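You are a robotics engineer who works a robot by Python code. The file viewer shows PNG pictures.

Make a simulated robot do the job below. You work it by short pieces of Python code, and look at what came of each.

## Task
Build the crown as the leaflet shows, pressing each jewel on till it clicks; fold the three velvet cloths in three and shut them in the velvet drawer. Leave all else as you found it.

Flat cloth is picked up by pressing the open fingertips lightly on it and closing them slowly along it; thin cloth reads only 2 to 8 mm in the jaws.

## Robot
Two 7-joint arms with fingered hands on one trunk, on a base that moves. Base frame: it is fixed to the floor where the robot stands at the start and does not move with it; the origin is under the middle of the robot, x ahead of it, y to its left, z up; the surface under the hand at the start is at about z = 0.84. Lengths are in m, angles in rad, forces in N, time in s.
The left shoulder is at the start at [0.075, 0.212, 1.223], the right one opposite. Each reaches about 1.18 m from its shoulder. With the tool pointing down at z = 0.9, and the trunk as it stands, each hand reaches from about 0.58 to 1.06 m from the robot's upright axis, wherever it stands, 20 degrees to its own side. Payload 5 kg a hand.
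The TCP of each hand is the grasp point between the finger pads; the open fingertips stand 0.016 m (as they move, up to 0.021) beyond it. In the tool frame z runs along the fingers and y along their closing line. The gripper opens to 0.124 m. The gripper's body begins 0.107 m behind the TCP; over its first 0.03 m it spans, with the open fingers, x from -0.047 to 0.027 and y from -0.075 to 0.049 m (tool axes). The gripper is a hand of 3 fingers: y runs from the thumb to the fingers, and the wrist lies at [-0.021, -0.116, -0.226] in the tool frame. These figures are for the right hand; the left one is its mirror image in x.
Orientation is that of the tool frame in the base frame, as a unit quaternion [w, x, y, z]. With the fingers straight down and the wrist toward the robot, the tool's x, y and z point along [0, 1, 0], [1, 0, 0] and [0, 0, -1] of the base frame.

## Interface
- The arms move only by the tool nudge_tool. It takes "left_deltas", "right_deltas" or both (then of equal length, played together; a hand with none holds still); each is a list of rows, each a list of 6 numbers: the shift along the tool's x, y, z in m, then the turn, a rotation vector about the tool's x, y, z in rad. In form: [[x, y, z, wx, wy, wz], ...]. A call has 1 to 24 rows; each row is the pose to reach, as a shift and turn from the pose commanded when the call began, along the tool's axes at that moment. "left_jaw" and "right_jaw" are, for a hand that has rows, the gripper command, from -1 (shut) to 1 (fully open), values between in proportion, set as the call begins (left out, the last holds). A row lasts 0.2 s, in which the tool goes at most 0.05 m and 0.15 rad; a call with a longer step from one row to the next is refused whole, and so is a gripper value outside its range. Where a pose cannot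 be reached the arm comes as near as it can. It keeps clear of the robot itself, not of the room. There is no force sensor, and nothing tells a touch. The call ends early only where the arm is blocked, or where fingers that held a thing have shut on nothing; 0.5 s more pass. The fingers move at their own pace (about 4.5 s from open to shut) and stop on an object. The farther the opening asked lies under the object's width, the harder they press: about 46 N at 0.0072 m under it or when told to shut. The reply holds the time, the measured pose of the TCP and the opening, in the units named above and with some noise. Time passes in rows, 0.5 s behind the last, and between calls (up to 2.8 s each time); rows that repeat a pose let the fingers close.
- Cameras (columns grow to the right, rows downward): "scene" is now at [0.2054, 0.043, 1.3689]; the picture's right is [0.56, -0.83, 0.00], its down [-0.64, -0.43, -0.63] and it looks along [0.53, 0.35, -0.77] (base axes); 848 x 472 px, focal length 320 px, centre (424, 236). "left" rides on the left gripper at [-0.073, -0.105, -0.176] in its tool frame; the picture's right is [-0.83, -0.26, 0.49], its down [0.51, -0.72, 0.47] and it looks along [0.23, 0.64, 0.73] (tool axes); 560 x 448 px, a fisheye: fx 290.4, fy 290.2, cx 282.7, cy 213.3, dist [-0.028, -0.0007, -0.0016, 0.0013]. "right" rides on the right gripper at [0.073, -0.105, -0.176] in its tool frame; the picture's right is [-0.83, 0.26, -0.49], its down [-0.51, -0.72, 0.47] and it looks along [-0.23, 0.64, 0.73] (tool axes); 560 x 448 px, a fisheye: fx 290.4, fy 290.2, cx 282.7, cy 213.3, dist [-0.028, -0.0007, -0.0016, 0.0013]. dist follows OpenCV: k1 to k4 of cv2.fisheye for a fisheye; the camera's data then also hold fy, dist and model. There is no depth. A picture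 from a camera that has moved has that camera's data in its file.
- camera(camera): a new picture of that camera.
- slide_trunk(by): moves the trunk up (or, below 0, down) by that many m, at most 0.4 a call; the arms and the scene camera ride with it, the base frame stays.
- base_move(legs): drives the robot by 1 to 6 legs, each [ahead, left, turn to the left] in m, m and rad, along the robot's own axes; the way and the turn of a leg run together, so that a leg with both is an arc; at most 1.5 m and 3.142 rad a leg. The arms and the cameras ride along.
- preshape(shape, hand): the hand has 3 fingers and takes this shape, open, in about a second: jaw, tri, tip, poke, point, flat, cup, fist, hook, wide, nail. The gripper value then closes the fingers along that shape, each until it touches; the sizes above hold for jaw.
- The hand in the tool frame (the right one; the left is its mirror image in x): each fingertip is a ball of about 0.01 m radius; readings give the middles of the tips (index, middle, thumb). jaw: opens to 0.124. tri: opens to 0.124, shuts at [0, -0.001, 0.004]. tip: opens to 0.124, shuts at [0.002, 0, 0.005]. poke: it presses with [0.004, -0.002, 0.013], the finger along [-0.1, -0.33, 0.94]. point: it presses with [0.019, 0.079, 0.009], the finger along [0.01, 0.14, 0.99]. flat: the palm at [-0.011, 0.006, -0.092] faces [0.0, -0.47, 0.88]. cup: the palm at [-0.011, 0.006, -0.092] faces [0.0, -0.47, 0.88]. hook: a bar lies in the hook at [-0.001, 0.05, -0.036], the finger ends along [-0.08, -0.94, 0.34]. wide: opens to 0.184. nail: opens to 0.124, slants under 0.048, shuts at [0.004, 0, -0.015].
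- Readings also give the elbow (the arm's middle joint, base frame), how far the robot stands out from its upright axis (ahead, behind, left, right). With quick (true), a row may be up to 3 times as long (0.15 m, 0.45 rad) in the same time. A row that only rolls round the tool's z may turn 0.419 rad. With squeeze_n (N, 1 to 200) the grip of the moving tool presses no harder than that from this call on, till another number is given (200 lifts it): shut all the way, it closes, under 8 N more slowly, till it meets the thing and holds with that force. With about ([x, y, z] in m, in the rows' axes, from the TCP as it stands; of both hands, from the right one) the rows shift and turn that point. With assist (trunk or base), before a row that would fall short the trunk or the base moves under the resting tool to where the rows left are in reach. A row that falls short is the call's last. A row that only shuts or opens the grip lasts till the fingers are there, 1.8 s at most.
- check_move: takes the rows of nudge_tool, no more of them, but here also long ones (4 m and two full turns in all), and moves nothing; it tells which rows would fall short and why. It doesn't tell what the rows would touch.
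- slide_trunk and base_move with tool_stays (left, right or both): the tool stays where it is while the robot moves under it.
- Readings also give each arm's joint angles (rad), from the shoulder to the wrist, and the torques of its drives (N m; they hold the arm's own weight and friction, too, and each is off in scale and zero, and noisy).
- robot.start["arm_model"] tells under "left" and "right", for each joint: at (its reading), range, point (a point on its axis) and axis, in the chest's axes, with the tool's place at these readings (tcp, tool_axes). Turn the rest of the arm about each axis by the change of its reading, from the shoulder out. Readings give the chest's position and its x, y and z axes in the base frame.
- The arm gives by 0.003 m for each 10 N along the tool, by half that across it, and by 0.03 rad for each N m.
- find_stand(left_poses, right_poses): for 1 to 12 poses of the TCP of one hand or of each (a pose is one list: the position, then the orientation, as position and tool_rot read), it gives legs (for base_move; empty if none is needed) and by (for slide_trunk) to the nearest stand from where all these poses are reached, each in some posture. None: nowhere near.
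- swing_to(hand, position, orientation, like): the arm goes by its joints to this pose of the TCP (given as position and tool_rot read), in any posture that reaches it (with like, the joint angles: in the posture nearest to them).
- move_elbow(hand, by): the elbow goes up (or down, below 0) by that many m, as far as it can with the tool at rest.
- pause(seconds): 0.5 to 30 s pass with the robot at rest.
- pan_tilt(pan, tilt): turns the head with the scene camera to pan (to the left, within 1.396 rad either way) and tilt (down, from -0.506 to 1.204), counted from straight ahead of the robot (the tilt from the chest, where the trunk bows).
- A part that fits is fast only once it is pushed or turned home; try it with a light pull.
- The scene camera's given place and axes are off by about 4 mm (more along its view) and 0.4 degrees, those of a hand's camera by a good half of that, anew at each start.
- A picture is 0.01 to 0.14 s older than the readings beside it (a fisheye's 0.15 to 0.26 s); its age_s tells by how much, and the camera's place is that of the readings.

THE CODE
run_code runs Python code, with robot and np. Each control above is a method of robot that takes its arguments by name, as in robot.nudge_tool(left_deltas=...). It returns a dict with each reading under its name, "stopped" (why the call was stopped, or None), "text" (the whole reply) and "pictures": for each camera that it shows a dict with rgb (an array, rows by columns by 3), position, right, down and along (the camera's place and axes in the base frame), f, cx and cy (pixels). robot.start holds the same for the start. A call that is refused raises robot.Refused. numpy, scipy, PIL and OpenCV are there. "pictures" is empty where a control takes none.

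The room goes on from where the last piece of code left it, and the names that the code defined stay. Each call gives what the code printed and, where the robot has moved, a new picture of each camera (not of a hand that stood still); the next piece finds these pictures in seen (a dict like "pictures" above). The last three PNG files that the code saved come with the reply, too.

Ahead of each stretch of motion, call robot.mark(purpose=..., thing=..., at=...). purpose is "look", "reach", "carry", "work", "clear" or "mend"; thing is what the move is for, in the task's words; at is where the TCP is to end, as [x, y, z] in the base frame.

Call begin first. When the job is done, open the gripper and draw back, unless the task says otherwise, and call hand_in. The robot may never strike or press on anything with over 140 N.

Request:
begin()

```text
The code runs in /workdir/runs/start0.
t: 0.0
left_position: [0.4119, 0.5697, 0.9504]
left_tool_rot: [0.001, 0.707, 0.707, 0.0]
left_opening: 0.1235
left_shape: jaw
left_fingertips: [[-0.0097, 0.0704, 0.0033], [0.0154, 0.071, 0.0054], [0.0, -0.072, 0.0019]]
left_joint angles: [-0.141, 0.808, 1.014, 2.304, 1.192, -1.452, 0.049]
left_joint torques: [2.76, 23.63, 14.59, 6.5, 0.28, 1.26, -0.36]
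left_elbow: [-0.0929, 0.579, 0.9641]
right_position: [0.6919, 0.0081, 0.9733]
right_tool_rot: [-0.002, 0.705, 0.709, 0.001]
right_opening: 0.1239
right_shape: jaw
right_fingertips: [[0.0084, 0.0709, 0.0047], [-0.0152, 0.0721, 0.0051], [0.0, -0.0727, 0.0018]]
right_joint angles: [1.714, 0.55, -1.225, 2.053, 0.73, -1.693, 1.29]
right_joint torques: [39.22, 0.73, 17.83, 1.78, -1.83, 1.31, 0.33]
right_elbow: [0.4789, -0.4329, 1.0869]
trunk travel left (down, up): [-0.418, 0.146]
robot x, y, heading: [0.0025, 0.0034, -0.003]
stands out: [0.79, 0.26, 0.68, 0.52]
chest position: [0.0576, 0.0, 1.2324]
chest axes: [[0.8792, 0.0, -0.4764], [0.0, 1.0, 0.0], [0.4764, 0.0, 0.8792]]
head pan, tilt: [0.592, 0.883]
at 0 s; pictures: scene, right, left
```

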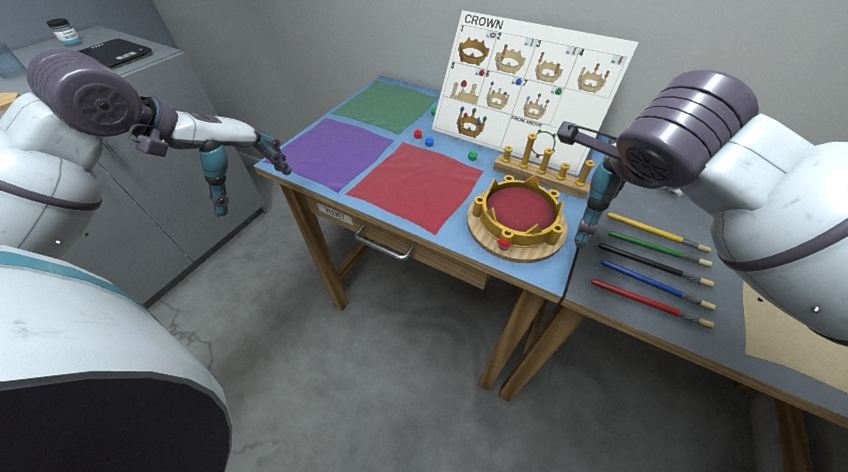

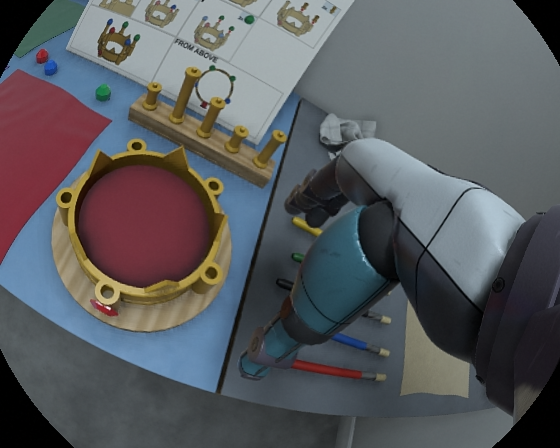

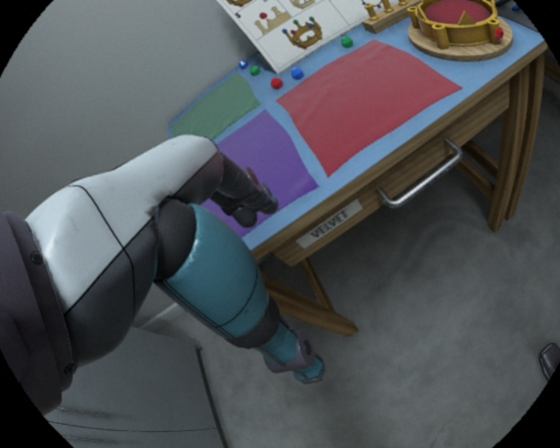

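```python
import numpy as np, cv2
from PIL import Image
S=robot.start
print(S.keys())
for k,v in S['pictures'].items():
    print(k,{a:(b if a!='rgb' else b.shape) for a,b in v.items()})
print(S['arm_model'])
def crop(pic,box,sc,name):
    im=Image.fromarray(pic['rgb']).crop(box)
    im=im.resize((int(im.width*sc),int(im.height*sc)),Image.BICUBIC); im.save(name)
crop(S['pictures']['scene'],(420,0,650,180),6,'a.png')
crop(S['pictures']['right'],(20,0,360,200),4,'b.png')
crop(S['pictures']['scene'],(400,100,630,280),6,'c.png')
```

```text
dict_keys(['stopped', 'text', 't', 'left_position', 'left_tool_rot', 'left_opening', 'left_shape', 'left_fingertips', 'left_joint angles', 'left_joint torques', 'left_elbow', 'right_position', 'right_tool_rot', 'right_opening', 'right_shape', 'right_fingertips', 'right_joint angles', 'right_joint torques', 'right_elbow', 'trunk travel left (down, up)', 'robot x, y, heading', 'stands out', 'chest position', 'chest axes', 'head pan, tilt', 'pictures', 'arm_model'])
scene {'position': array([0.2054, 0.043 , 1.3689]), 'right': array([ 0.5579, -0.8299,  0.    ]), 'down': array([-0.6416, -0.4313, -0.6343]), 'along': array([ 0.5264,  0.3539, -0.7731]), 'f': 319.8, 'cx': 424.0, 'cy': 236.0, 'age_s': 0.029, 'rgb': (472, 848, 3)}
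right {'position': array([0.5875, 0.0804, 1.1502]), 'right': array([ 0.2667, -0.8326,  0.4854]), 'down': array([-0.7201, -0.5069, -0.4738]), 'along': array([ 0.6406, -0.2232, -0.7347]), 'f': 290.4, 'cx': 282.7, 'cy': 213.3, 'fy': 290.2, 'dist': array([-0.028 , -0.0007, -0.0016,  0.0013]), 'model': 'fisheye', 'age_s': 0.228, 'rgb': (448, 560, 3)}
left {'position': array([0.3069, 0.4971, 1.126 ]), 'right': array([-0.2609, -0.83  , -0.4929]), 'down': array([-0.7211,  0.507 , -0.4721]), 'along': array([ 0.6418,  0.2322, -0.7308]), 'f': 290.4, 'cx': 282.7, 'cy': 213.3, 'fy': 290.2, 'dist': array([-0.028 , -0.0007, -0.0016,  0.0013]), 'model': 'fisheye', 'age_s': 0.175, 'rgb': (448, 560, 3)}
{'left': {'at': [-0.14207, 0.80809, 1.01439, 2.30314, 1.19189, -1.45159, 0.04869], 'range': [[-1.15192, 2.96706], [-0.40143, 2.56563], [-2.56563, 2.56563], [0.03491, 2.51327], [-2.86234, 2.86234], [-2.00713, 2.00713], [-3.00197, 3.00197]], 'point': [[0.02, 0.1279, 0.0], [0.02, 0.2117, 0.0], [0.0059, 0.3155, -0.0982], [-0.0049, 0.5787, -0.3081], [0.0804, 0.6054, -0.1929], [0.2362, 0.5912, 0.0634], [0.2863, 0.5912, 0.0406]], 'axis': [[0.0, -1.0, 0.0], [0.9899, 0.0, -0.1417], [0.0979, -0.7229, 0.6839], [0.7865, -0.3649, -0.4983], [-0.5189, 0.0472, -0.8535], [-0.0204, -0.9989, -0.0428], [-0.9102, 0.0008, 0.4141]], 'slides': [False, False, False, False, False, False, False], 'tcp': [0.4457, 0.5696, -0.0794], 'tool_axes': [[0.0002, 1.0, -0.0015], [0.8785, 0.0005, 0.4777], [0.4777, -0.0014, -0.8785]]}, 'right': {'at': [1.71479, 0.54926, -1.22435, 2.05251, 0.73025, -1.69332, 1.29015], 'range': [[-1.15192, 2.96706], [-0.40143, 2.56563], [-2.56563, 2.56563], [0.03491, 2.51327], [-2.86234, 2.86234], [-2.00713, 2.00713], [-3.00197, 3.00197]], 'point': [[0.02, -0.128, 0.0], [0.02, -0.2117, 0.0], [0.1411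, -0.2867, 0.0176], [0.4395, -0.4327, 0.0731], [0.4731, -0.3013, 0.1267], [0.472, -0.0152, 0.2178], [0.522, -0.0147, 0.1949]], 'axis': [[0.0, -1.0, 0.0], [0.1435, 0.0, -0.9897], [0.8441, -0.5221, 0.1224], [-0.3104, -0.2896, 0.9054], [-0.0036, 0.9528, 0.3035], [0.4028, -0.2764, 0.8726], [0.9089, 0.008, -0.417]], 'slides': [False, False, False, False, False, False, False], 'tcp': [0.6809, 0.0081, 0.0744], 'tool_axes': [[-0.0075, 1.0, 0.0028], [0.88, 0.0053, 0.4749], [0.4749, 0.006, -0.88]]}}
at 0 s; pictures: a.png, b.png, c.png
```

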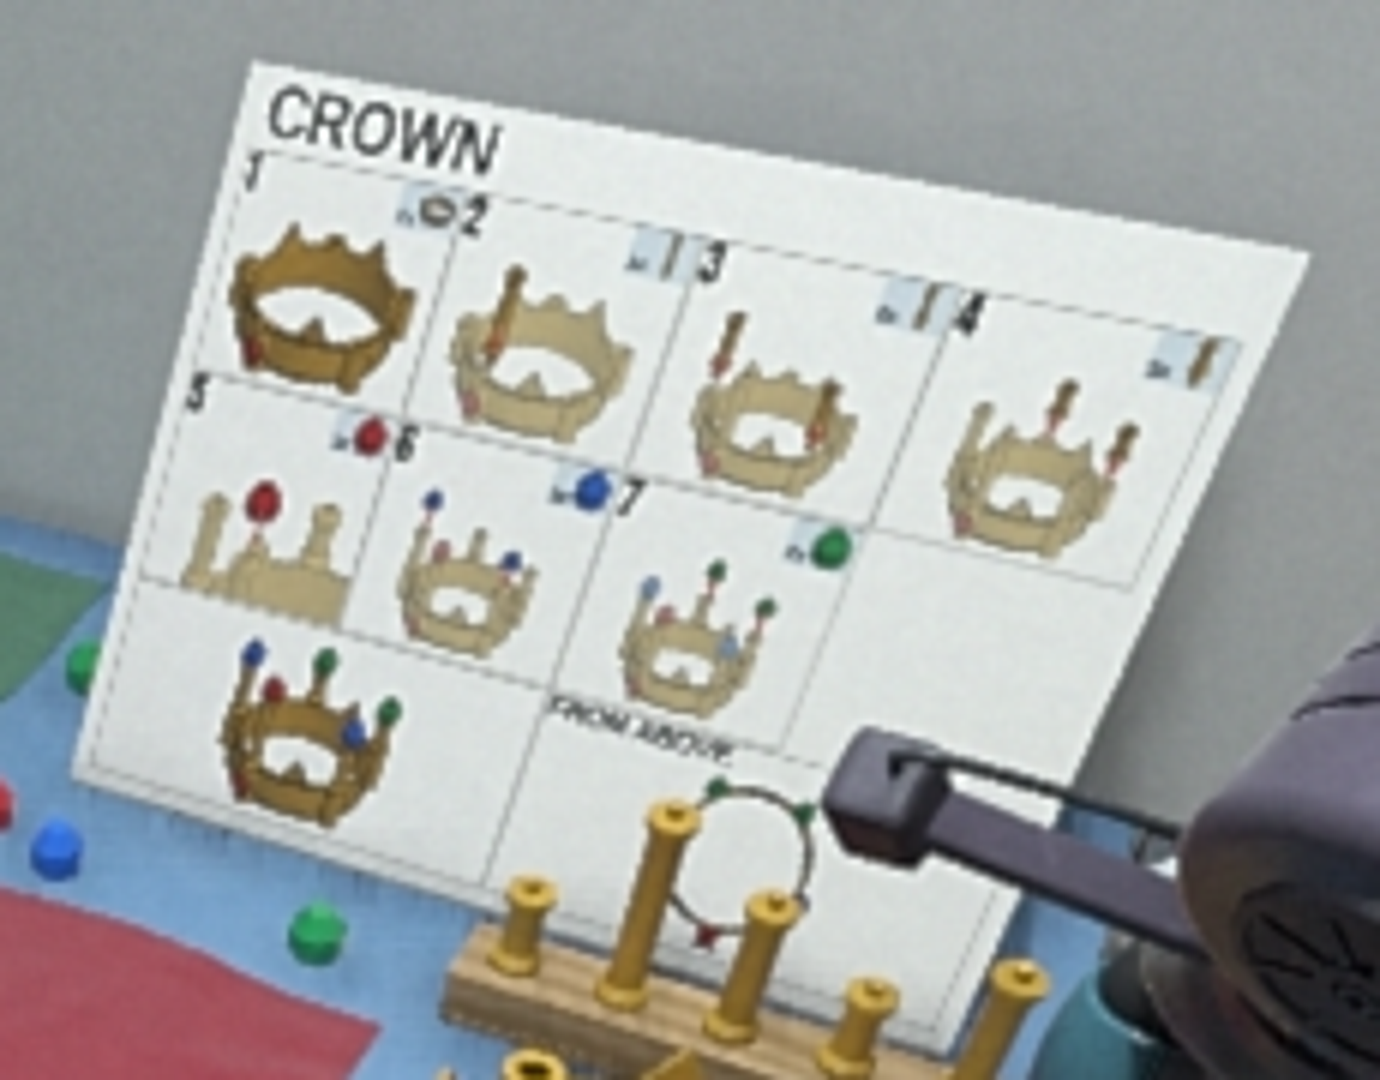

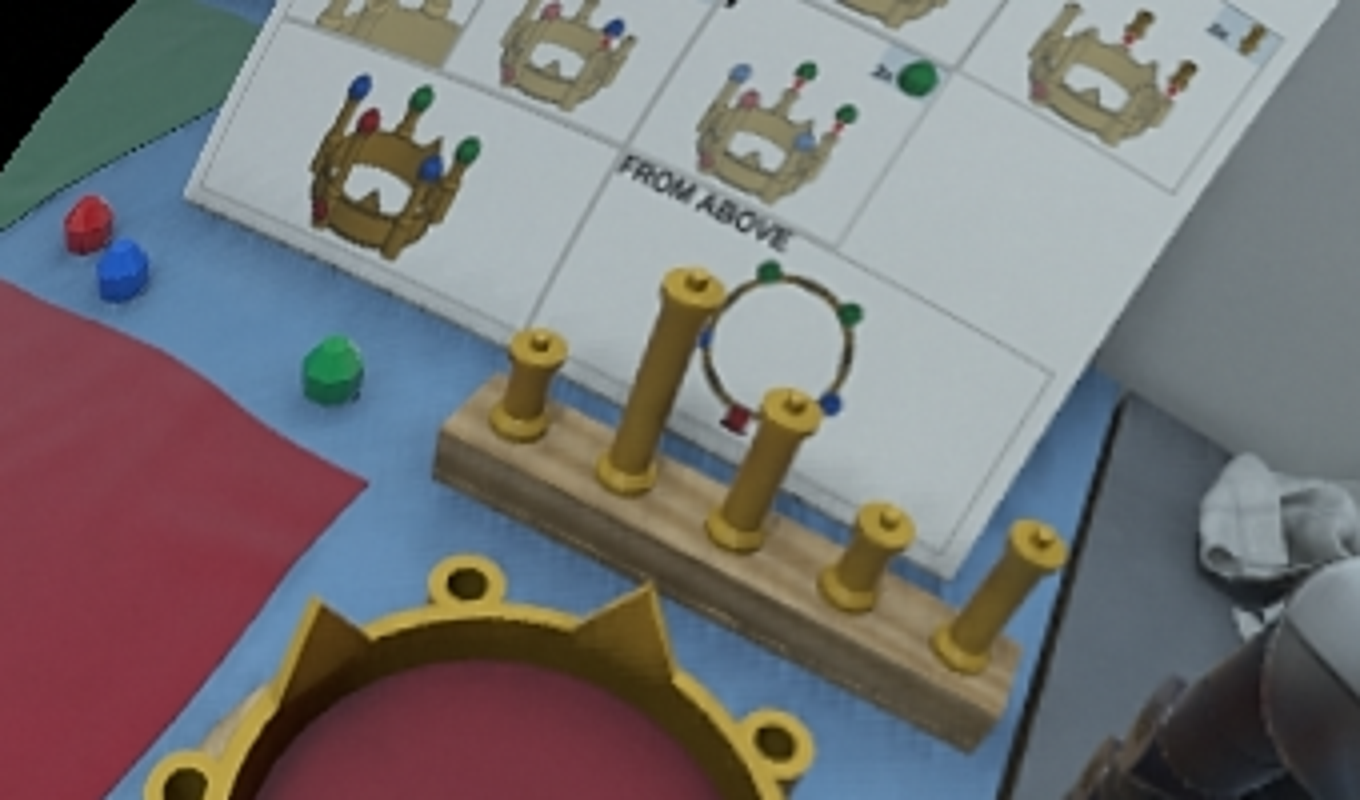

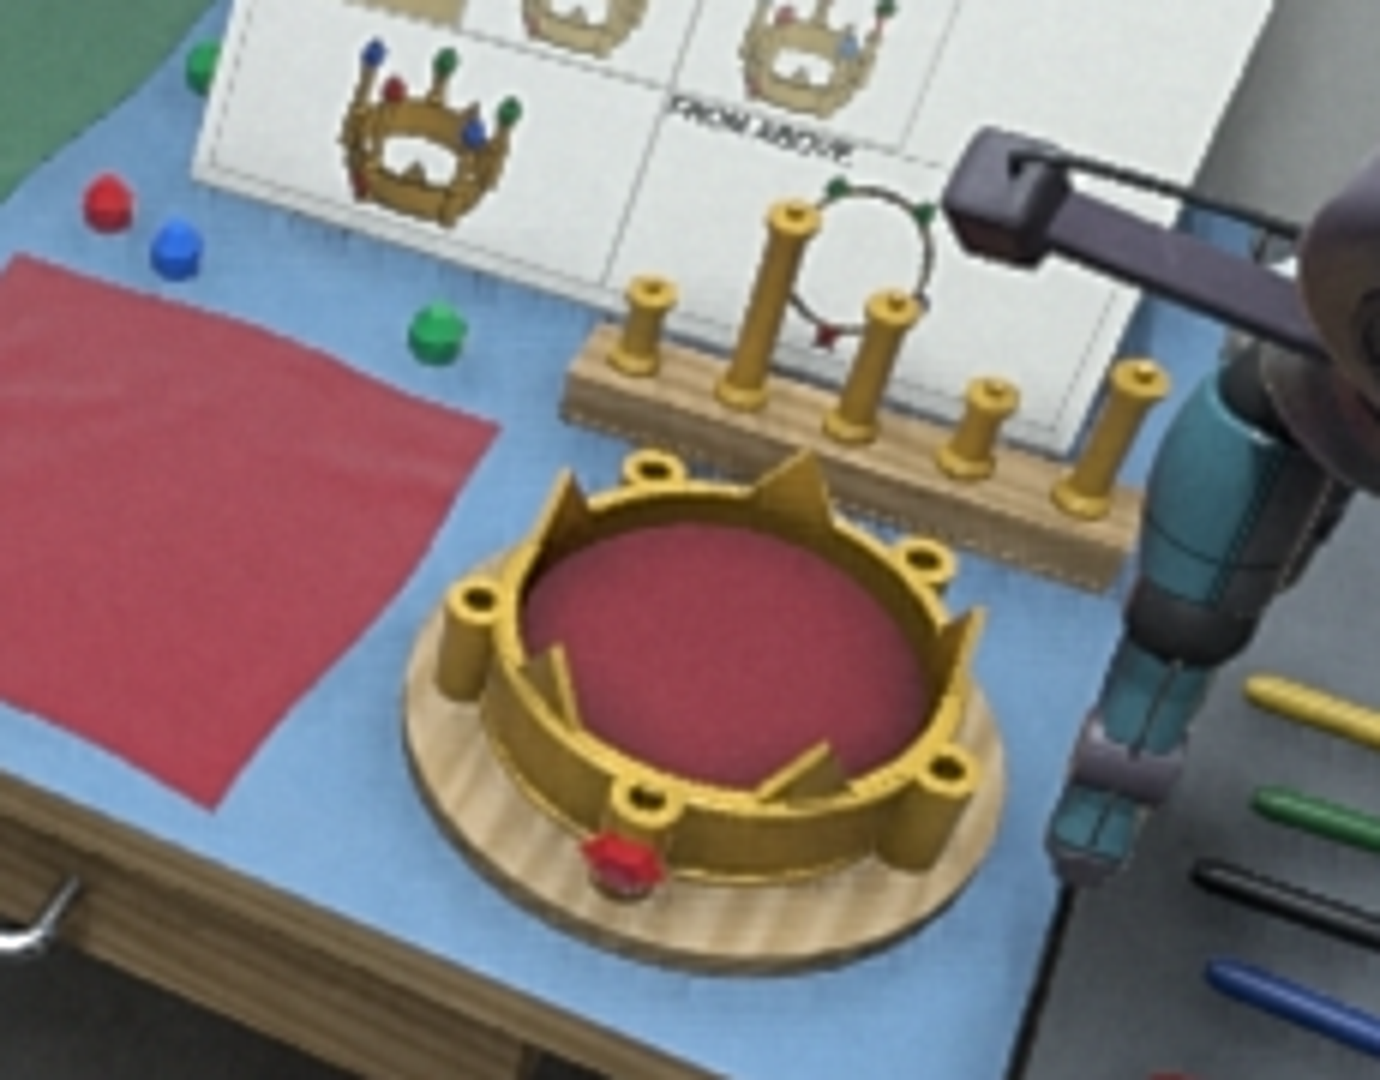

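```python
from scipy.spatial.transform import Rotation as Rot
from scipy.optimize import least_squares
import pickle
np.set_printoptions(precision=4,suppress=True,linewidth=160)
def ray(pic,u,v):
    if pic.get('model')=='fisheye':
        x=(u-pic['cx'])/pic['f']; y=(v-pic['cy'])/pic['fy']
        td=np.hypot(x,y); k=pic['dist']; t=td
        for i in range(12):
            t=td/(1+k[0]*t**2+k[1]*t**4+k[2]*t**6+k[3]*t**8)
        s=np.sin(t)/max(td,1e-9); d=np.array([x*s,y*s,np.cos(t)])
    else:
        d=np.array([(u-pic['cx'])/pic['f'],(v-pic['cy'])/pic['f'],1.])
    w=d[0]*np.array(pic['right'])+d[1]*np.array(pic['down'])+d[2]*np.array(pic['along'])
    return np.array(pic['position']),w/np.linalg.norm(w)
def proj(pic,P):
    P=np.asarray(P,float); d=P-np.array(pic['position'])
    x=d@np.array(pic['right']); y=d@np.array(pic['down']); z=d@np.array(pic['along'])
    if pic.get('model')=='fisheye':
        r=np.hypot(x,y); t=np.arctan2(r,z); k=pic['dist']
        td=t*(1+k[0]*t**2+k[1]*t**4+k[2]*t**6+k[3]*t**8)
        r=np.maximum(r,1e-12)
        return np.stack([pic['cx']+pic['f']*td*x/r,pic['cy']+pic['fy']*td*y/r],-1)
    return np.stack([pic['cx']+pic['f']*x/z,pic['cy']+pic['f']*y/z],-1)
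def onz(pic,u,v,z):
    o,d=ray(pic,u,v); return o+d*(z-o[2])/d[2]
def tri(*obs):
    A=np.zeros((3,3));b=np.zeros(3);rs=[]
    for pic,u,v in obs:
        o,d=ray(pic,u,v);M=np.eye(3)-np.outer(d,d);A+=M;b+=M@o;rs.append((o,M))
    p=np.linalg.solve(A,b)
    return p,[round(float(np.linalg.norm(M@(p-o))),4) for o,M in rs]
def avg(cam,n=6):
    ps=[robot.camera(camera=cam) for i in range(n)]
    pics=[p['pictures'][cam] for p in ps]
    q=dict(pics[-1]); q['rgb']=np.clip(np.mean([p['rgb'].astype(float) for p in pics],0)+.5,0,255).astype(np.uint8)
    for k in ['position','right','down','along']:
        q[k]=np.mean([p[k] for p in pics],0)
    q['reading']={k:v for k,v in ps[-1].items() if k!='pictures'}
    return q
from PIL import ImageDraw
def zoom(pic,box,sc,name,pts=None,step=10,gain=1.0):
    x0,y0,x1,y1=box
    a=pic['rgb'] if gain==1 else np.clip(pic['rgb']*float(gain),0,255).astype(np.uint8)
    im=Image.fromarray(a).crop(box); im=im.resize((int((x1-x0)*sc),int((y1-y0)*sc)),Image.BICUBIC)
    d=ImageDraw.Draw(im)
    for x in range((x0//step+1)*step,x1,step):
        X=(x-x0+.5)*sc; d.line([X,0,X,8],fill=(255,255,0)); d.text((X+2,8),str(x),fill=(255,255,0))
    for y in range((y0//step+1)*step,y1,step):
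        Y=(y-y0+.5)*sc; d.line([0,Y,8,Y],fill=(255,255,0)); d.text((10,Y-5),str(y),fill=(255,255,0))
    if pts is not None:
        for p in pts:
            X=(p[0]-x0+.5)*sc;Y=(p[1]-y0+.5)*sc
            d.ellipse([X-1.5,Y-1.5,X+1.5,Y+1.5],fill=(0,255,255))
    im.save(name)
def ortho(pic,z,xr,yr,res,name=None,grid=0.05,gain=1.0):
    xs=np.arange(xr[1],xr[0],-res); ys=np.arange(yr[1],yr[0],-res)
    Y,X=np.meshgrid(ys,xs); P=np.stack([X,Y,np.full_like(X,z)],-1)
    uv=proj(pic,P).astype(np.float32)
    im=cv2.remap(pic['rgb'],uv[...,0],uv[...,1],cv2.INTER_CUBIC)
    if name:
        I=Image.fromarray(np.clip(im*float(gain),0,255).astype(np.uint8)); d=ImageDraw.Draw(I)
        for x in np.arange(np.ceil(xr[0]/grid)*grid,xr[1],grid):
            r=(xr[1]-x)/res; d.text((2,r-5),'%.3f'%x,fill=(255,255,0))
            for y in np.arange(np.ceil(yr[0]/grid)*grid,yr[1],grid):
                c=(yr[1]-y)/res; d.line([c-3,r,c+3,r],fill=(255,255,255)); d.line([c,r-3,c,r+3],fill=(255,255,255))
        for y in np.arange(np.ceil(yr[0]/grid)*grid,yr[1],grid):
            d.text(((yr[1]-y)/res-12,2),'%.3f'%y,fill=(255,255,0))
        I.save(name)
    return im
s0=avg('scene');r0=avg('right');l0=avg('left')
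print(s0['reading'])
ortho(s0,0.84,(0.45,1.1),(0.0,1.05),0.0008,'a.png')
zoom(r0,(20,40,300,340),4,'b.png',step=20)
zoom(l0,(150,0,560,280),3.3,'c.png',step=20)
```

```text
{'stopped': None, 'text': 'taken', 'taken': ''}
at 0 s; pictures: a.png, b.png, c.png
```

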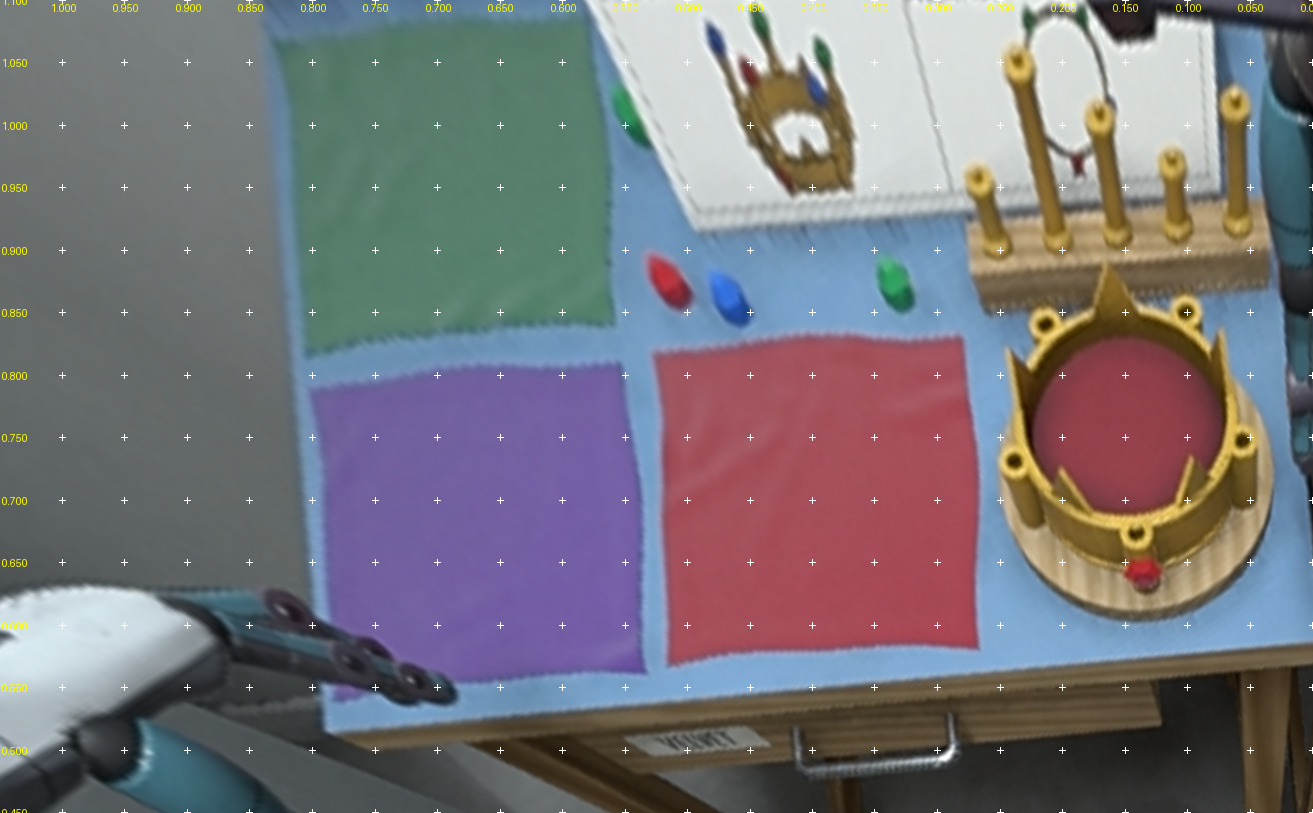

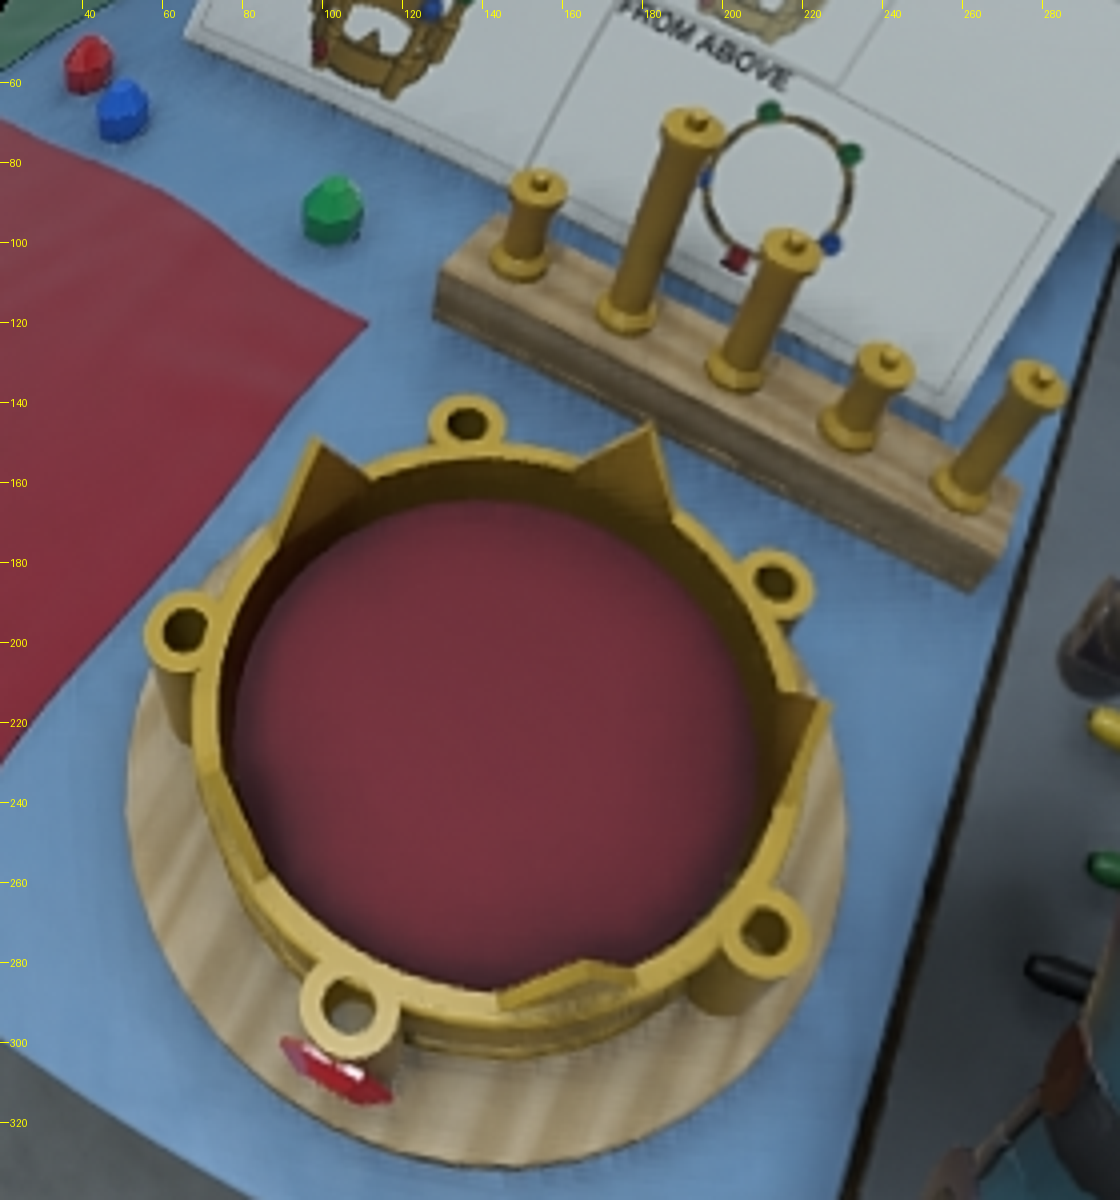

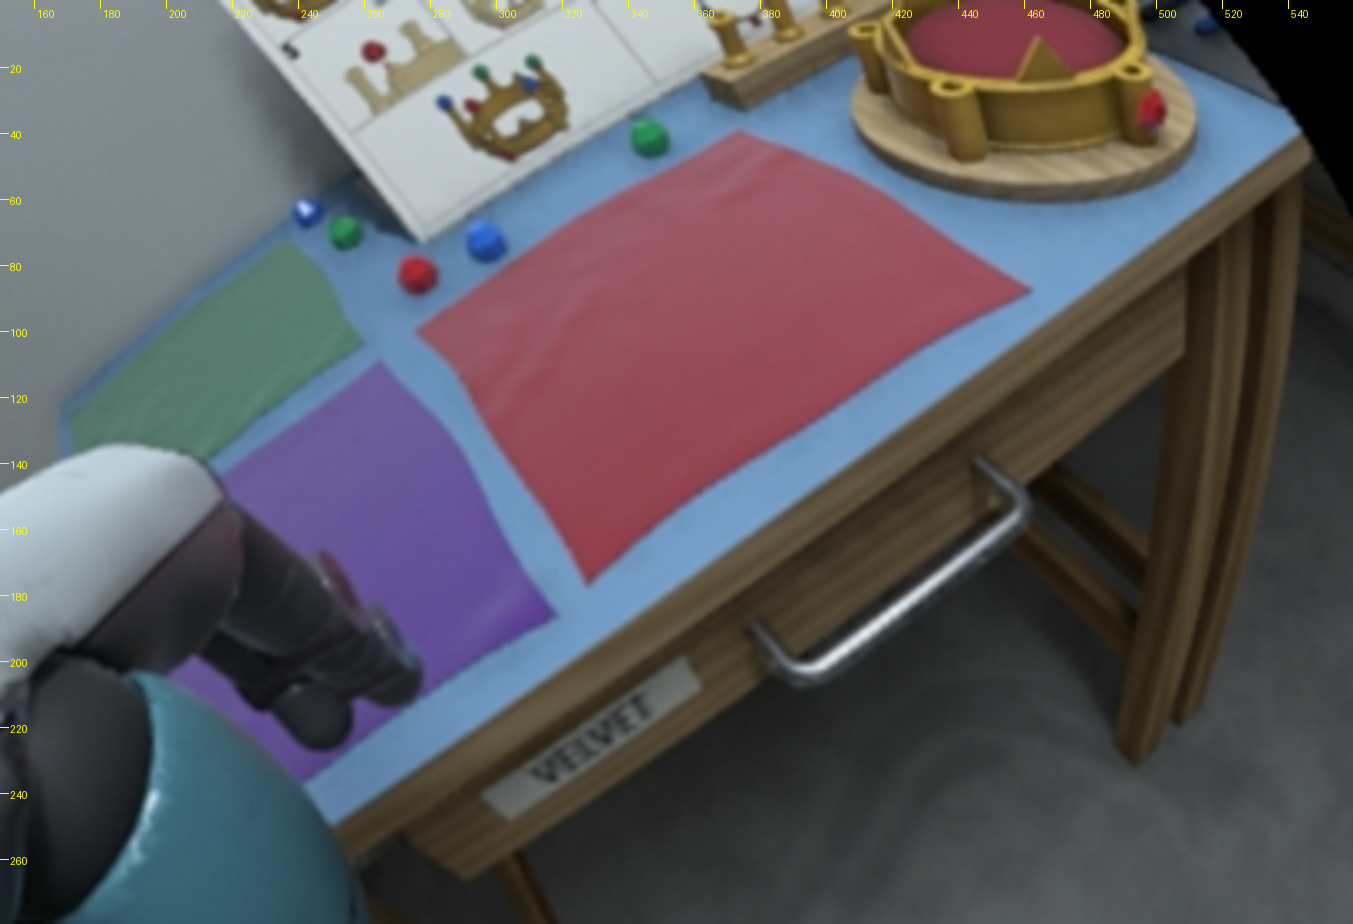

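```python
def U(x0,y0,sc): return lambda X,Y:(x0+X/sc-.5,y0+Y/sc-.5)
us=U(400,100,6); ur=U(20,40,4); ul=U(150,0,3.3)
for n,a,b in [('front',(646,797),(349,1008)),('left',(477,599),(185,630)),('bl',(654,468),(467,423)),('br',(923,559),(775,583)),('right',(944,768),(765,931)),
 ('s1',(652,291),(538,189)),('s2',(794,218),(694,130)),('s3',(892,307),(791,250)),('s4',(993,394),(885,367)),('s5',(1140,379),(1037,386)),
 ('b1',(636,355),(518,259)),('b2',(743,390),(627,313)),('b3',(849,425),(735,370)),('b4',(965,460),(848,430)),('b5',(1080,497),(962,490)),
 ('clothc',(499,427),(369,324)),('green',(437,335),(332,211)),('blue',(176,250),(122,111)),('red',(108,204),(89,65))]:
    print(n,*tri((s0,*us(*a)),(r0,*ur(*b))))
for n,a,b in [('clothc',(499,427),(740,130)),('clothn',(214,812),(1033,290)),('cl3',(15,253),(414,331)),('green',(437,335),(650,138)),('blue',(176,250),(486,241)),('red',(108,204),(418,274)),('front',(646,797),(1131,70)),('left',(477,599),(953,86))]:
    print('L',n,*tri((s0,*us(*a)),(l0,*ul(*b))))
print('RL',tri((r0,*ur(369,324)),(l0,*ul(740,130))),tri((r0,*ur(332,211)),(l0,*ul(650,138))))
for n,b in [('g2',(346,232)),('b2',(308,212))]:
    print(n,onz(l0,*ul(*b),0.85))
zoom(s0,(290,170,510,310),6,'a.png')
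zoom(s0,(360,60,500,170),9,'b.png')
```

```text
front [0.6332 0.13   0.8858] [0.0031, 0.0031]
left [0.6902 0.2232 0.8797] [0.0018, 0.0018]
bl [0.8007 0.2025 0.8735] [0.0015, 0.0015]
br [0.8029 0.0942 0.8803] [0.0035, 0.0035]
right [0.7015 0.0524 0.8867] [0.004, 0.004]
s1 [0.9121 0.2546 0.8717] [0.0005, 0.0005]
s2 [0.9383 0.2107 0.9106] [0.0014, 0.0014]
s3 [0.9772 0.1658 0.8582] [0.0014, 0.0014]
s4 [0.9132 0.1041 0.8806] [0.0036, 0.0036]
s5 [0.8713 0.0573 0.9382] [0.0035, 0.0035]
b1 [0.9061 0.2526 0.8414] [0.0004, 0.0004]
b2 [0.9215 0.2056 0.8318] [0.0012, 0.0012]
b3 [0.9266 0.1566 0.8304] [0.0027, 0.0027]
b4 [0.9074 0.1038 0.8504] [0.0034, 0.0034]
b5 [0.8913 0.0568 0.8672] [0.0044, 0.0044]
clothc [0.864  0.2939 0.8106] [0.0005, 0.0005]
green [0.8901 0.3422 0.8264] [0.0008, 0.0008]
blue [0.871  0.4738 0.8334] [0.0013, 0.0013]
red [0.8831 0.5216 0.835 ] [0.0016, 0.0016]
L clothc [0.8225 0.2784 0.8475] [0.001, 0.001]
L clothn [0.5795 0.2655 0.8444] [0.0009, 0.0009]
L cl3 [0.8066 0.5207 0.8501] [0.0011, 0.0011]
L green [0.8535 0.3261 0.8562] [0.0014, 0.0014]
L blue [0.8399 0.4537 0.8582] [0.0011, 0.0011]
L red [0.8521 0.4998 0.8586] [0.0008, 0.0008]
L front [0.6231 0.131  0.8984] [0.0005, 0.0005]
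L left [0.6725 0.2179 0.8997] [0.0006, 0.0006]
RL (array([0.8375, 0.2732, 0.8414]), [0.001, 0.001]) (array([0.8673, 0.3226, 0.8512]), [0.0004, 0.0004])
g2 [1.0058 0.5266 0.85  ]
b2 [1.0975 0.5457 0.85  ]
at 0 s; pictures: a.png, b.png
```

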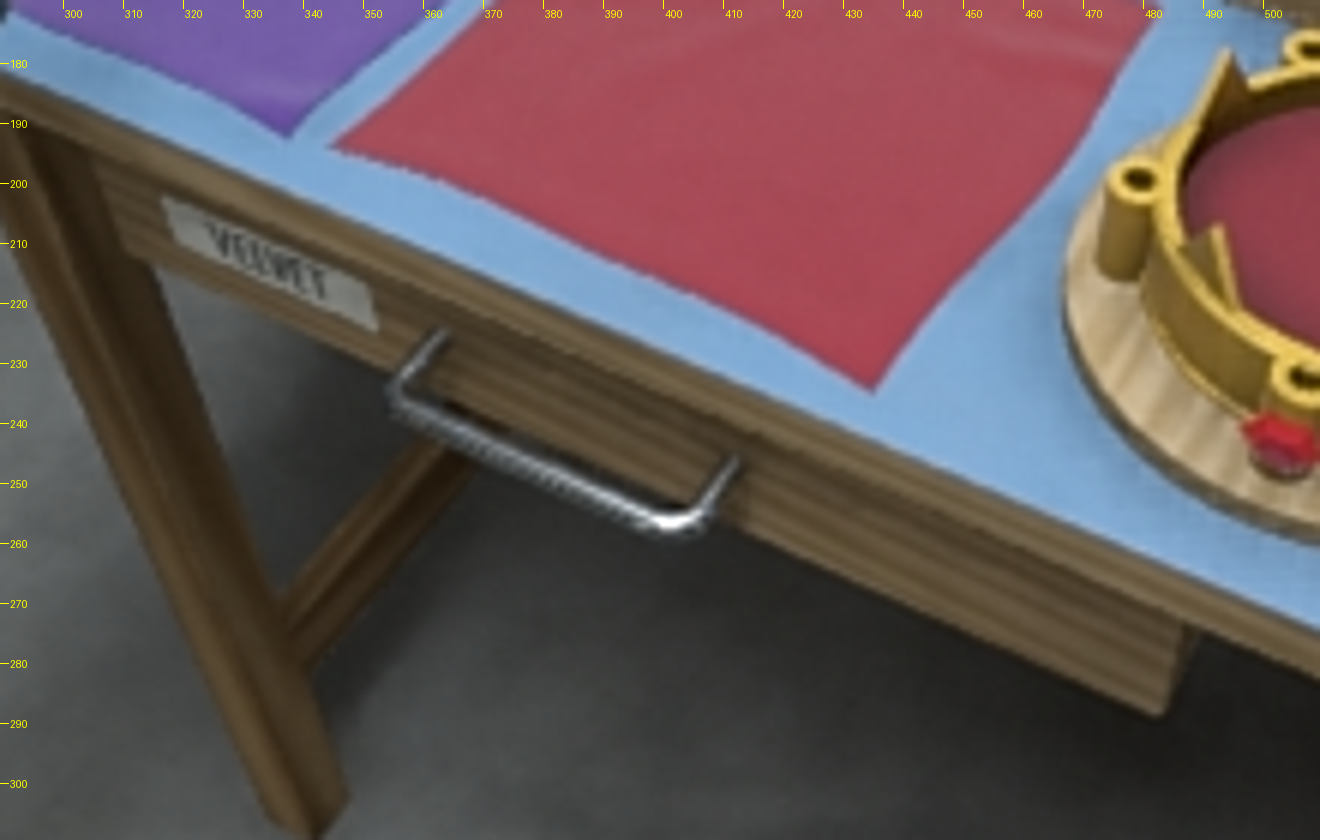

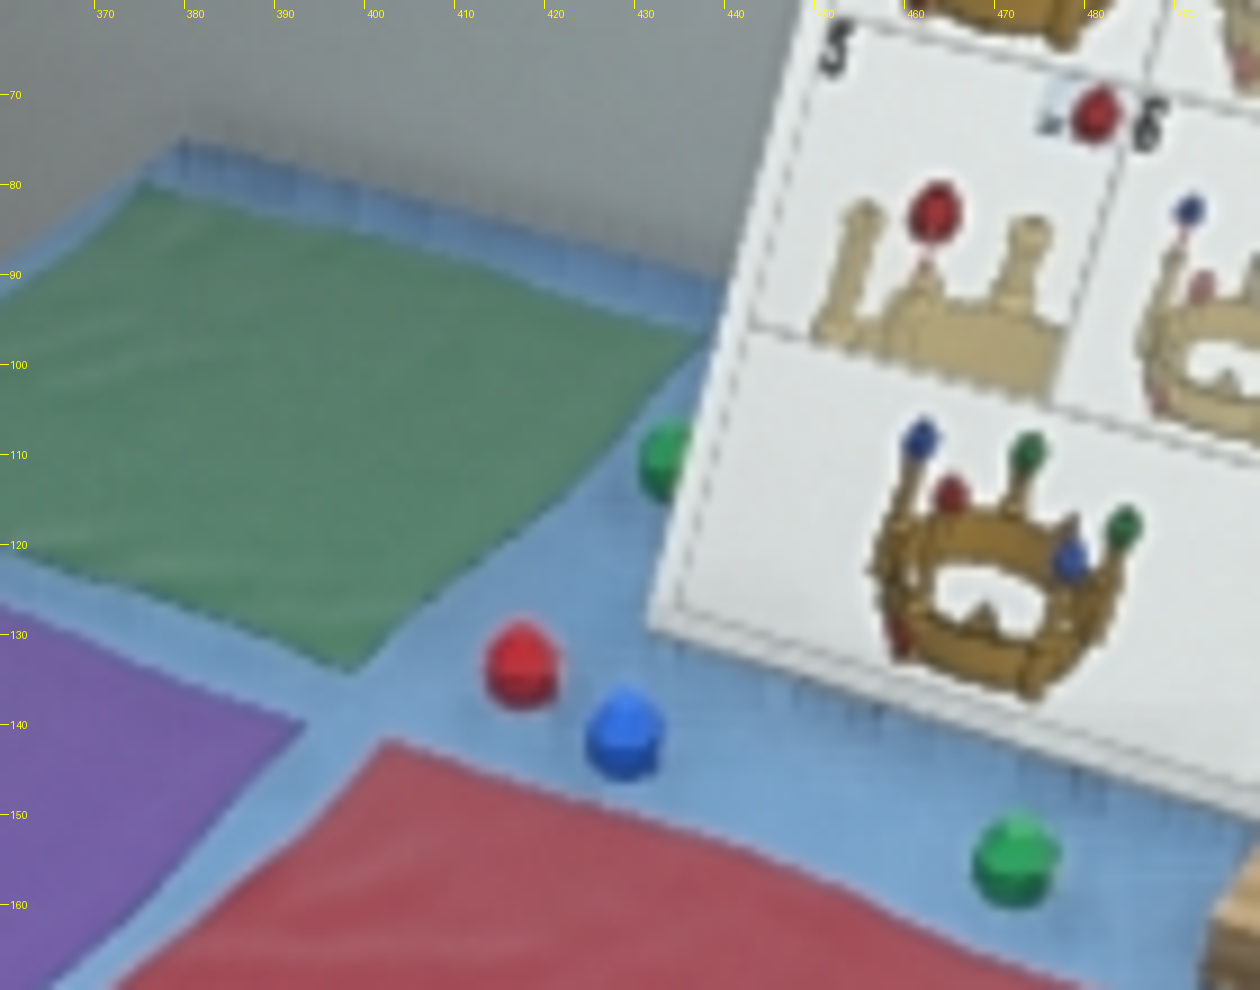

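```python
AM=S['arm_model']
def q2R(q): return Rot.from_quat([q[1],q[2],q[3],q[0]]).as_matrix()
def R2q(R):
    q=Rot.from_matrix(R).as_quat(); return [float(q[3]),float(q[0]),float(q[1]),float(q[2])]
R0=np.array([[0,1,0],[1,0,0],[0,0,-1.]]).T
def Rz(a): return Rot.from_euler('z',a,degrees=True).as_matrix()
def Ry(a): return Rot.from_euler('y',a,degrees=True).as_matrix()
def Rx(a): return Rot.from_euler('x',a,degrees=True).as_matrix()
def ori(yaw,pitch=0,roll=0):
    # pitch>0: fingers point forward-down
    return Rz(yaw)@Ry(-pitch)@Rx(roll)@R0
def fk(hand,q,pts=False):
    m=AM[hand]; R=np.eye(3); t=np.zeros(3); P=[];A=[]
    for i in range(7):
        p=np.array(m['point'][i]);a=np.array(m['axis'][i]);a=a/np.linalg.norm(a)
        P.append(R@p+t);A.append(R@a)
        Ri=Rot.from_rotvec(a*(q[i]-m['at'][i])).as_matrix()
        t=t+R@(p-Ri@p); R=R@Ri
    pos=R@np.array(m['tcp'])+t; Rt=R@np.array(m['tool_axes']).T
    return (pos,Rt,np.array(P),np.array(A)) if pts else (pos,Rt)
def chest(rd): return np.array(rd['chest position']),np.array(rd['chest axes']).T
def ik(hand,p,R,cp,cR,q0):
    pl=cR.T@(np.array(p)-cp);Rl=cR.T@R; rg=np.array(AM[hand]['range']); q0=np.array(q0)
    def f(q):
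        a,b=fk(hand,q); 
        return np.r_[(a-pl)*10,Rot.from_matrix(b.T@Rl).as_rotvec()*2,0.01*(q-q0)]
    r=least_squares(f,np.clip(q0,rg[:,0]+.06,rg[:,1]-.06),bounds=(rg[:,0]+.05,rg[:,1]-.05))
    return r.x,np.linalg.norm(r.fun[:3])/10,np.linalg.norm(r.fun[3:6])/2
cp,cR=chest(S)
for h in ['left','right']:
    p,R,P,A=fk(h,S[h+'_joint angles'],True); print(cR@p+cp, (cR@P.T).T+cp)
ps=[robot.camera(camera='right') for i in range(3)]
for p in ps: print(p['pictures']['right']['position'],p['pictures']['right']['along'])
# leaflet
ua=U(420,0,6)
bl=onz(s0,*ua(75,775),0.843); br=onz(s0,*ua(960,1050),0.843); print(bl,br,np.linalg.norm(bl-br))
e=(br-bl)/np.linalg.norm(br-bl)
for c,b in [((253,62),bl),((1310,255),br)]:
    o,d=ray(s0,*ua(*c)); t=((b-o)@e)/(d@e); print(o+t*d)
print('table far corner',onz(s0,*U(360,60,9)(182,140),0.843),onz(r0,*ur(1120,250),0.843))
```

```text
[0.4118 0.5691 0.9506] [[ 0.0752  0.1279  1.2229]
 [ 0.0752  0.2117  1.2229]
 [ 0.0161  0.3155  1.1432]
 [-0.0932  0.5787  0.9636]
 [ 0.0366  0.6052  1.0244]
 [ 0.2955  0.5908  1.1758]
 [ 0.3287  0.5908  1.1319]]
[0.6914 0.0078 0.9727] [[ 0.0752 -0.128   1.2229]
 [ 0.0752 -0.2117  1.2229]
 [ 0.19   -0.2868  1.1806]
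 [ 0.4786 -0.433   1.087 ]
 [ 0.5337 -0.3016  1.118 ]
 [ 0.5762 -0.0154  1.1984]
 [ 0.6092 -0.015   1.1544]]
[0.5875 0.0804 1.1502] [ 0.6406 -0.2232 -0.7347]
[0.5875 0.0804 1.1502] [ 0.6406 -0.2232 -0.7347]
[0.5875 0.0804 1.1502] [ 0.6406 -0.2232 -0.7347]
[0.9148 0.4916 0.843 ] [0.9493 0.0699 0.843 ] 0.423130601924137
[1.0643 0.5039 1.1024]
[1.182  0.0889 1.0746]
table far corner [1.1    0.8377 0.843 ] [1.1563 0.0394 0.843 ]
at 0 s; pictures: none, as the robot has not moved
```

```python
def tips_world(rd,h):
    return np.array(rd[h+'_position'])+np.array(rd[h+'_fingertips'])@q2R(rd[h+'_tool_rot']).T
for h,pic,n,box in [('right',r0,'a.png',(220,120,440,400)),('left',l0,'b.png',(130,120,350,400))]:
    T=tips_world(S,h); uv=proj(pic,T); print(uv,proj(pic,S[h+'_position']))
    zoom(pic,box,4.5,n,pts=list(uv)+[proj(pic,S[h+'_position'])],gain=1.5,step=20)
zoom(s0,(130,90,320,230),6.5,'c.png',pts=proj(s0,tips_world(S,'left')),gain=1.3)
```

```text
[[295.4367 204.4391]
 [316.5053 216.8689]
 [255.3002 365.8659]] [285.6159 274.0211]
[[271.6267 201.8422]
 [250.2912 216.6781]
 [311.6787 363.4988]] [281.2209 272.4525]
at 0 s; pictures: a.png, b.png, c.png
```

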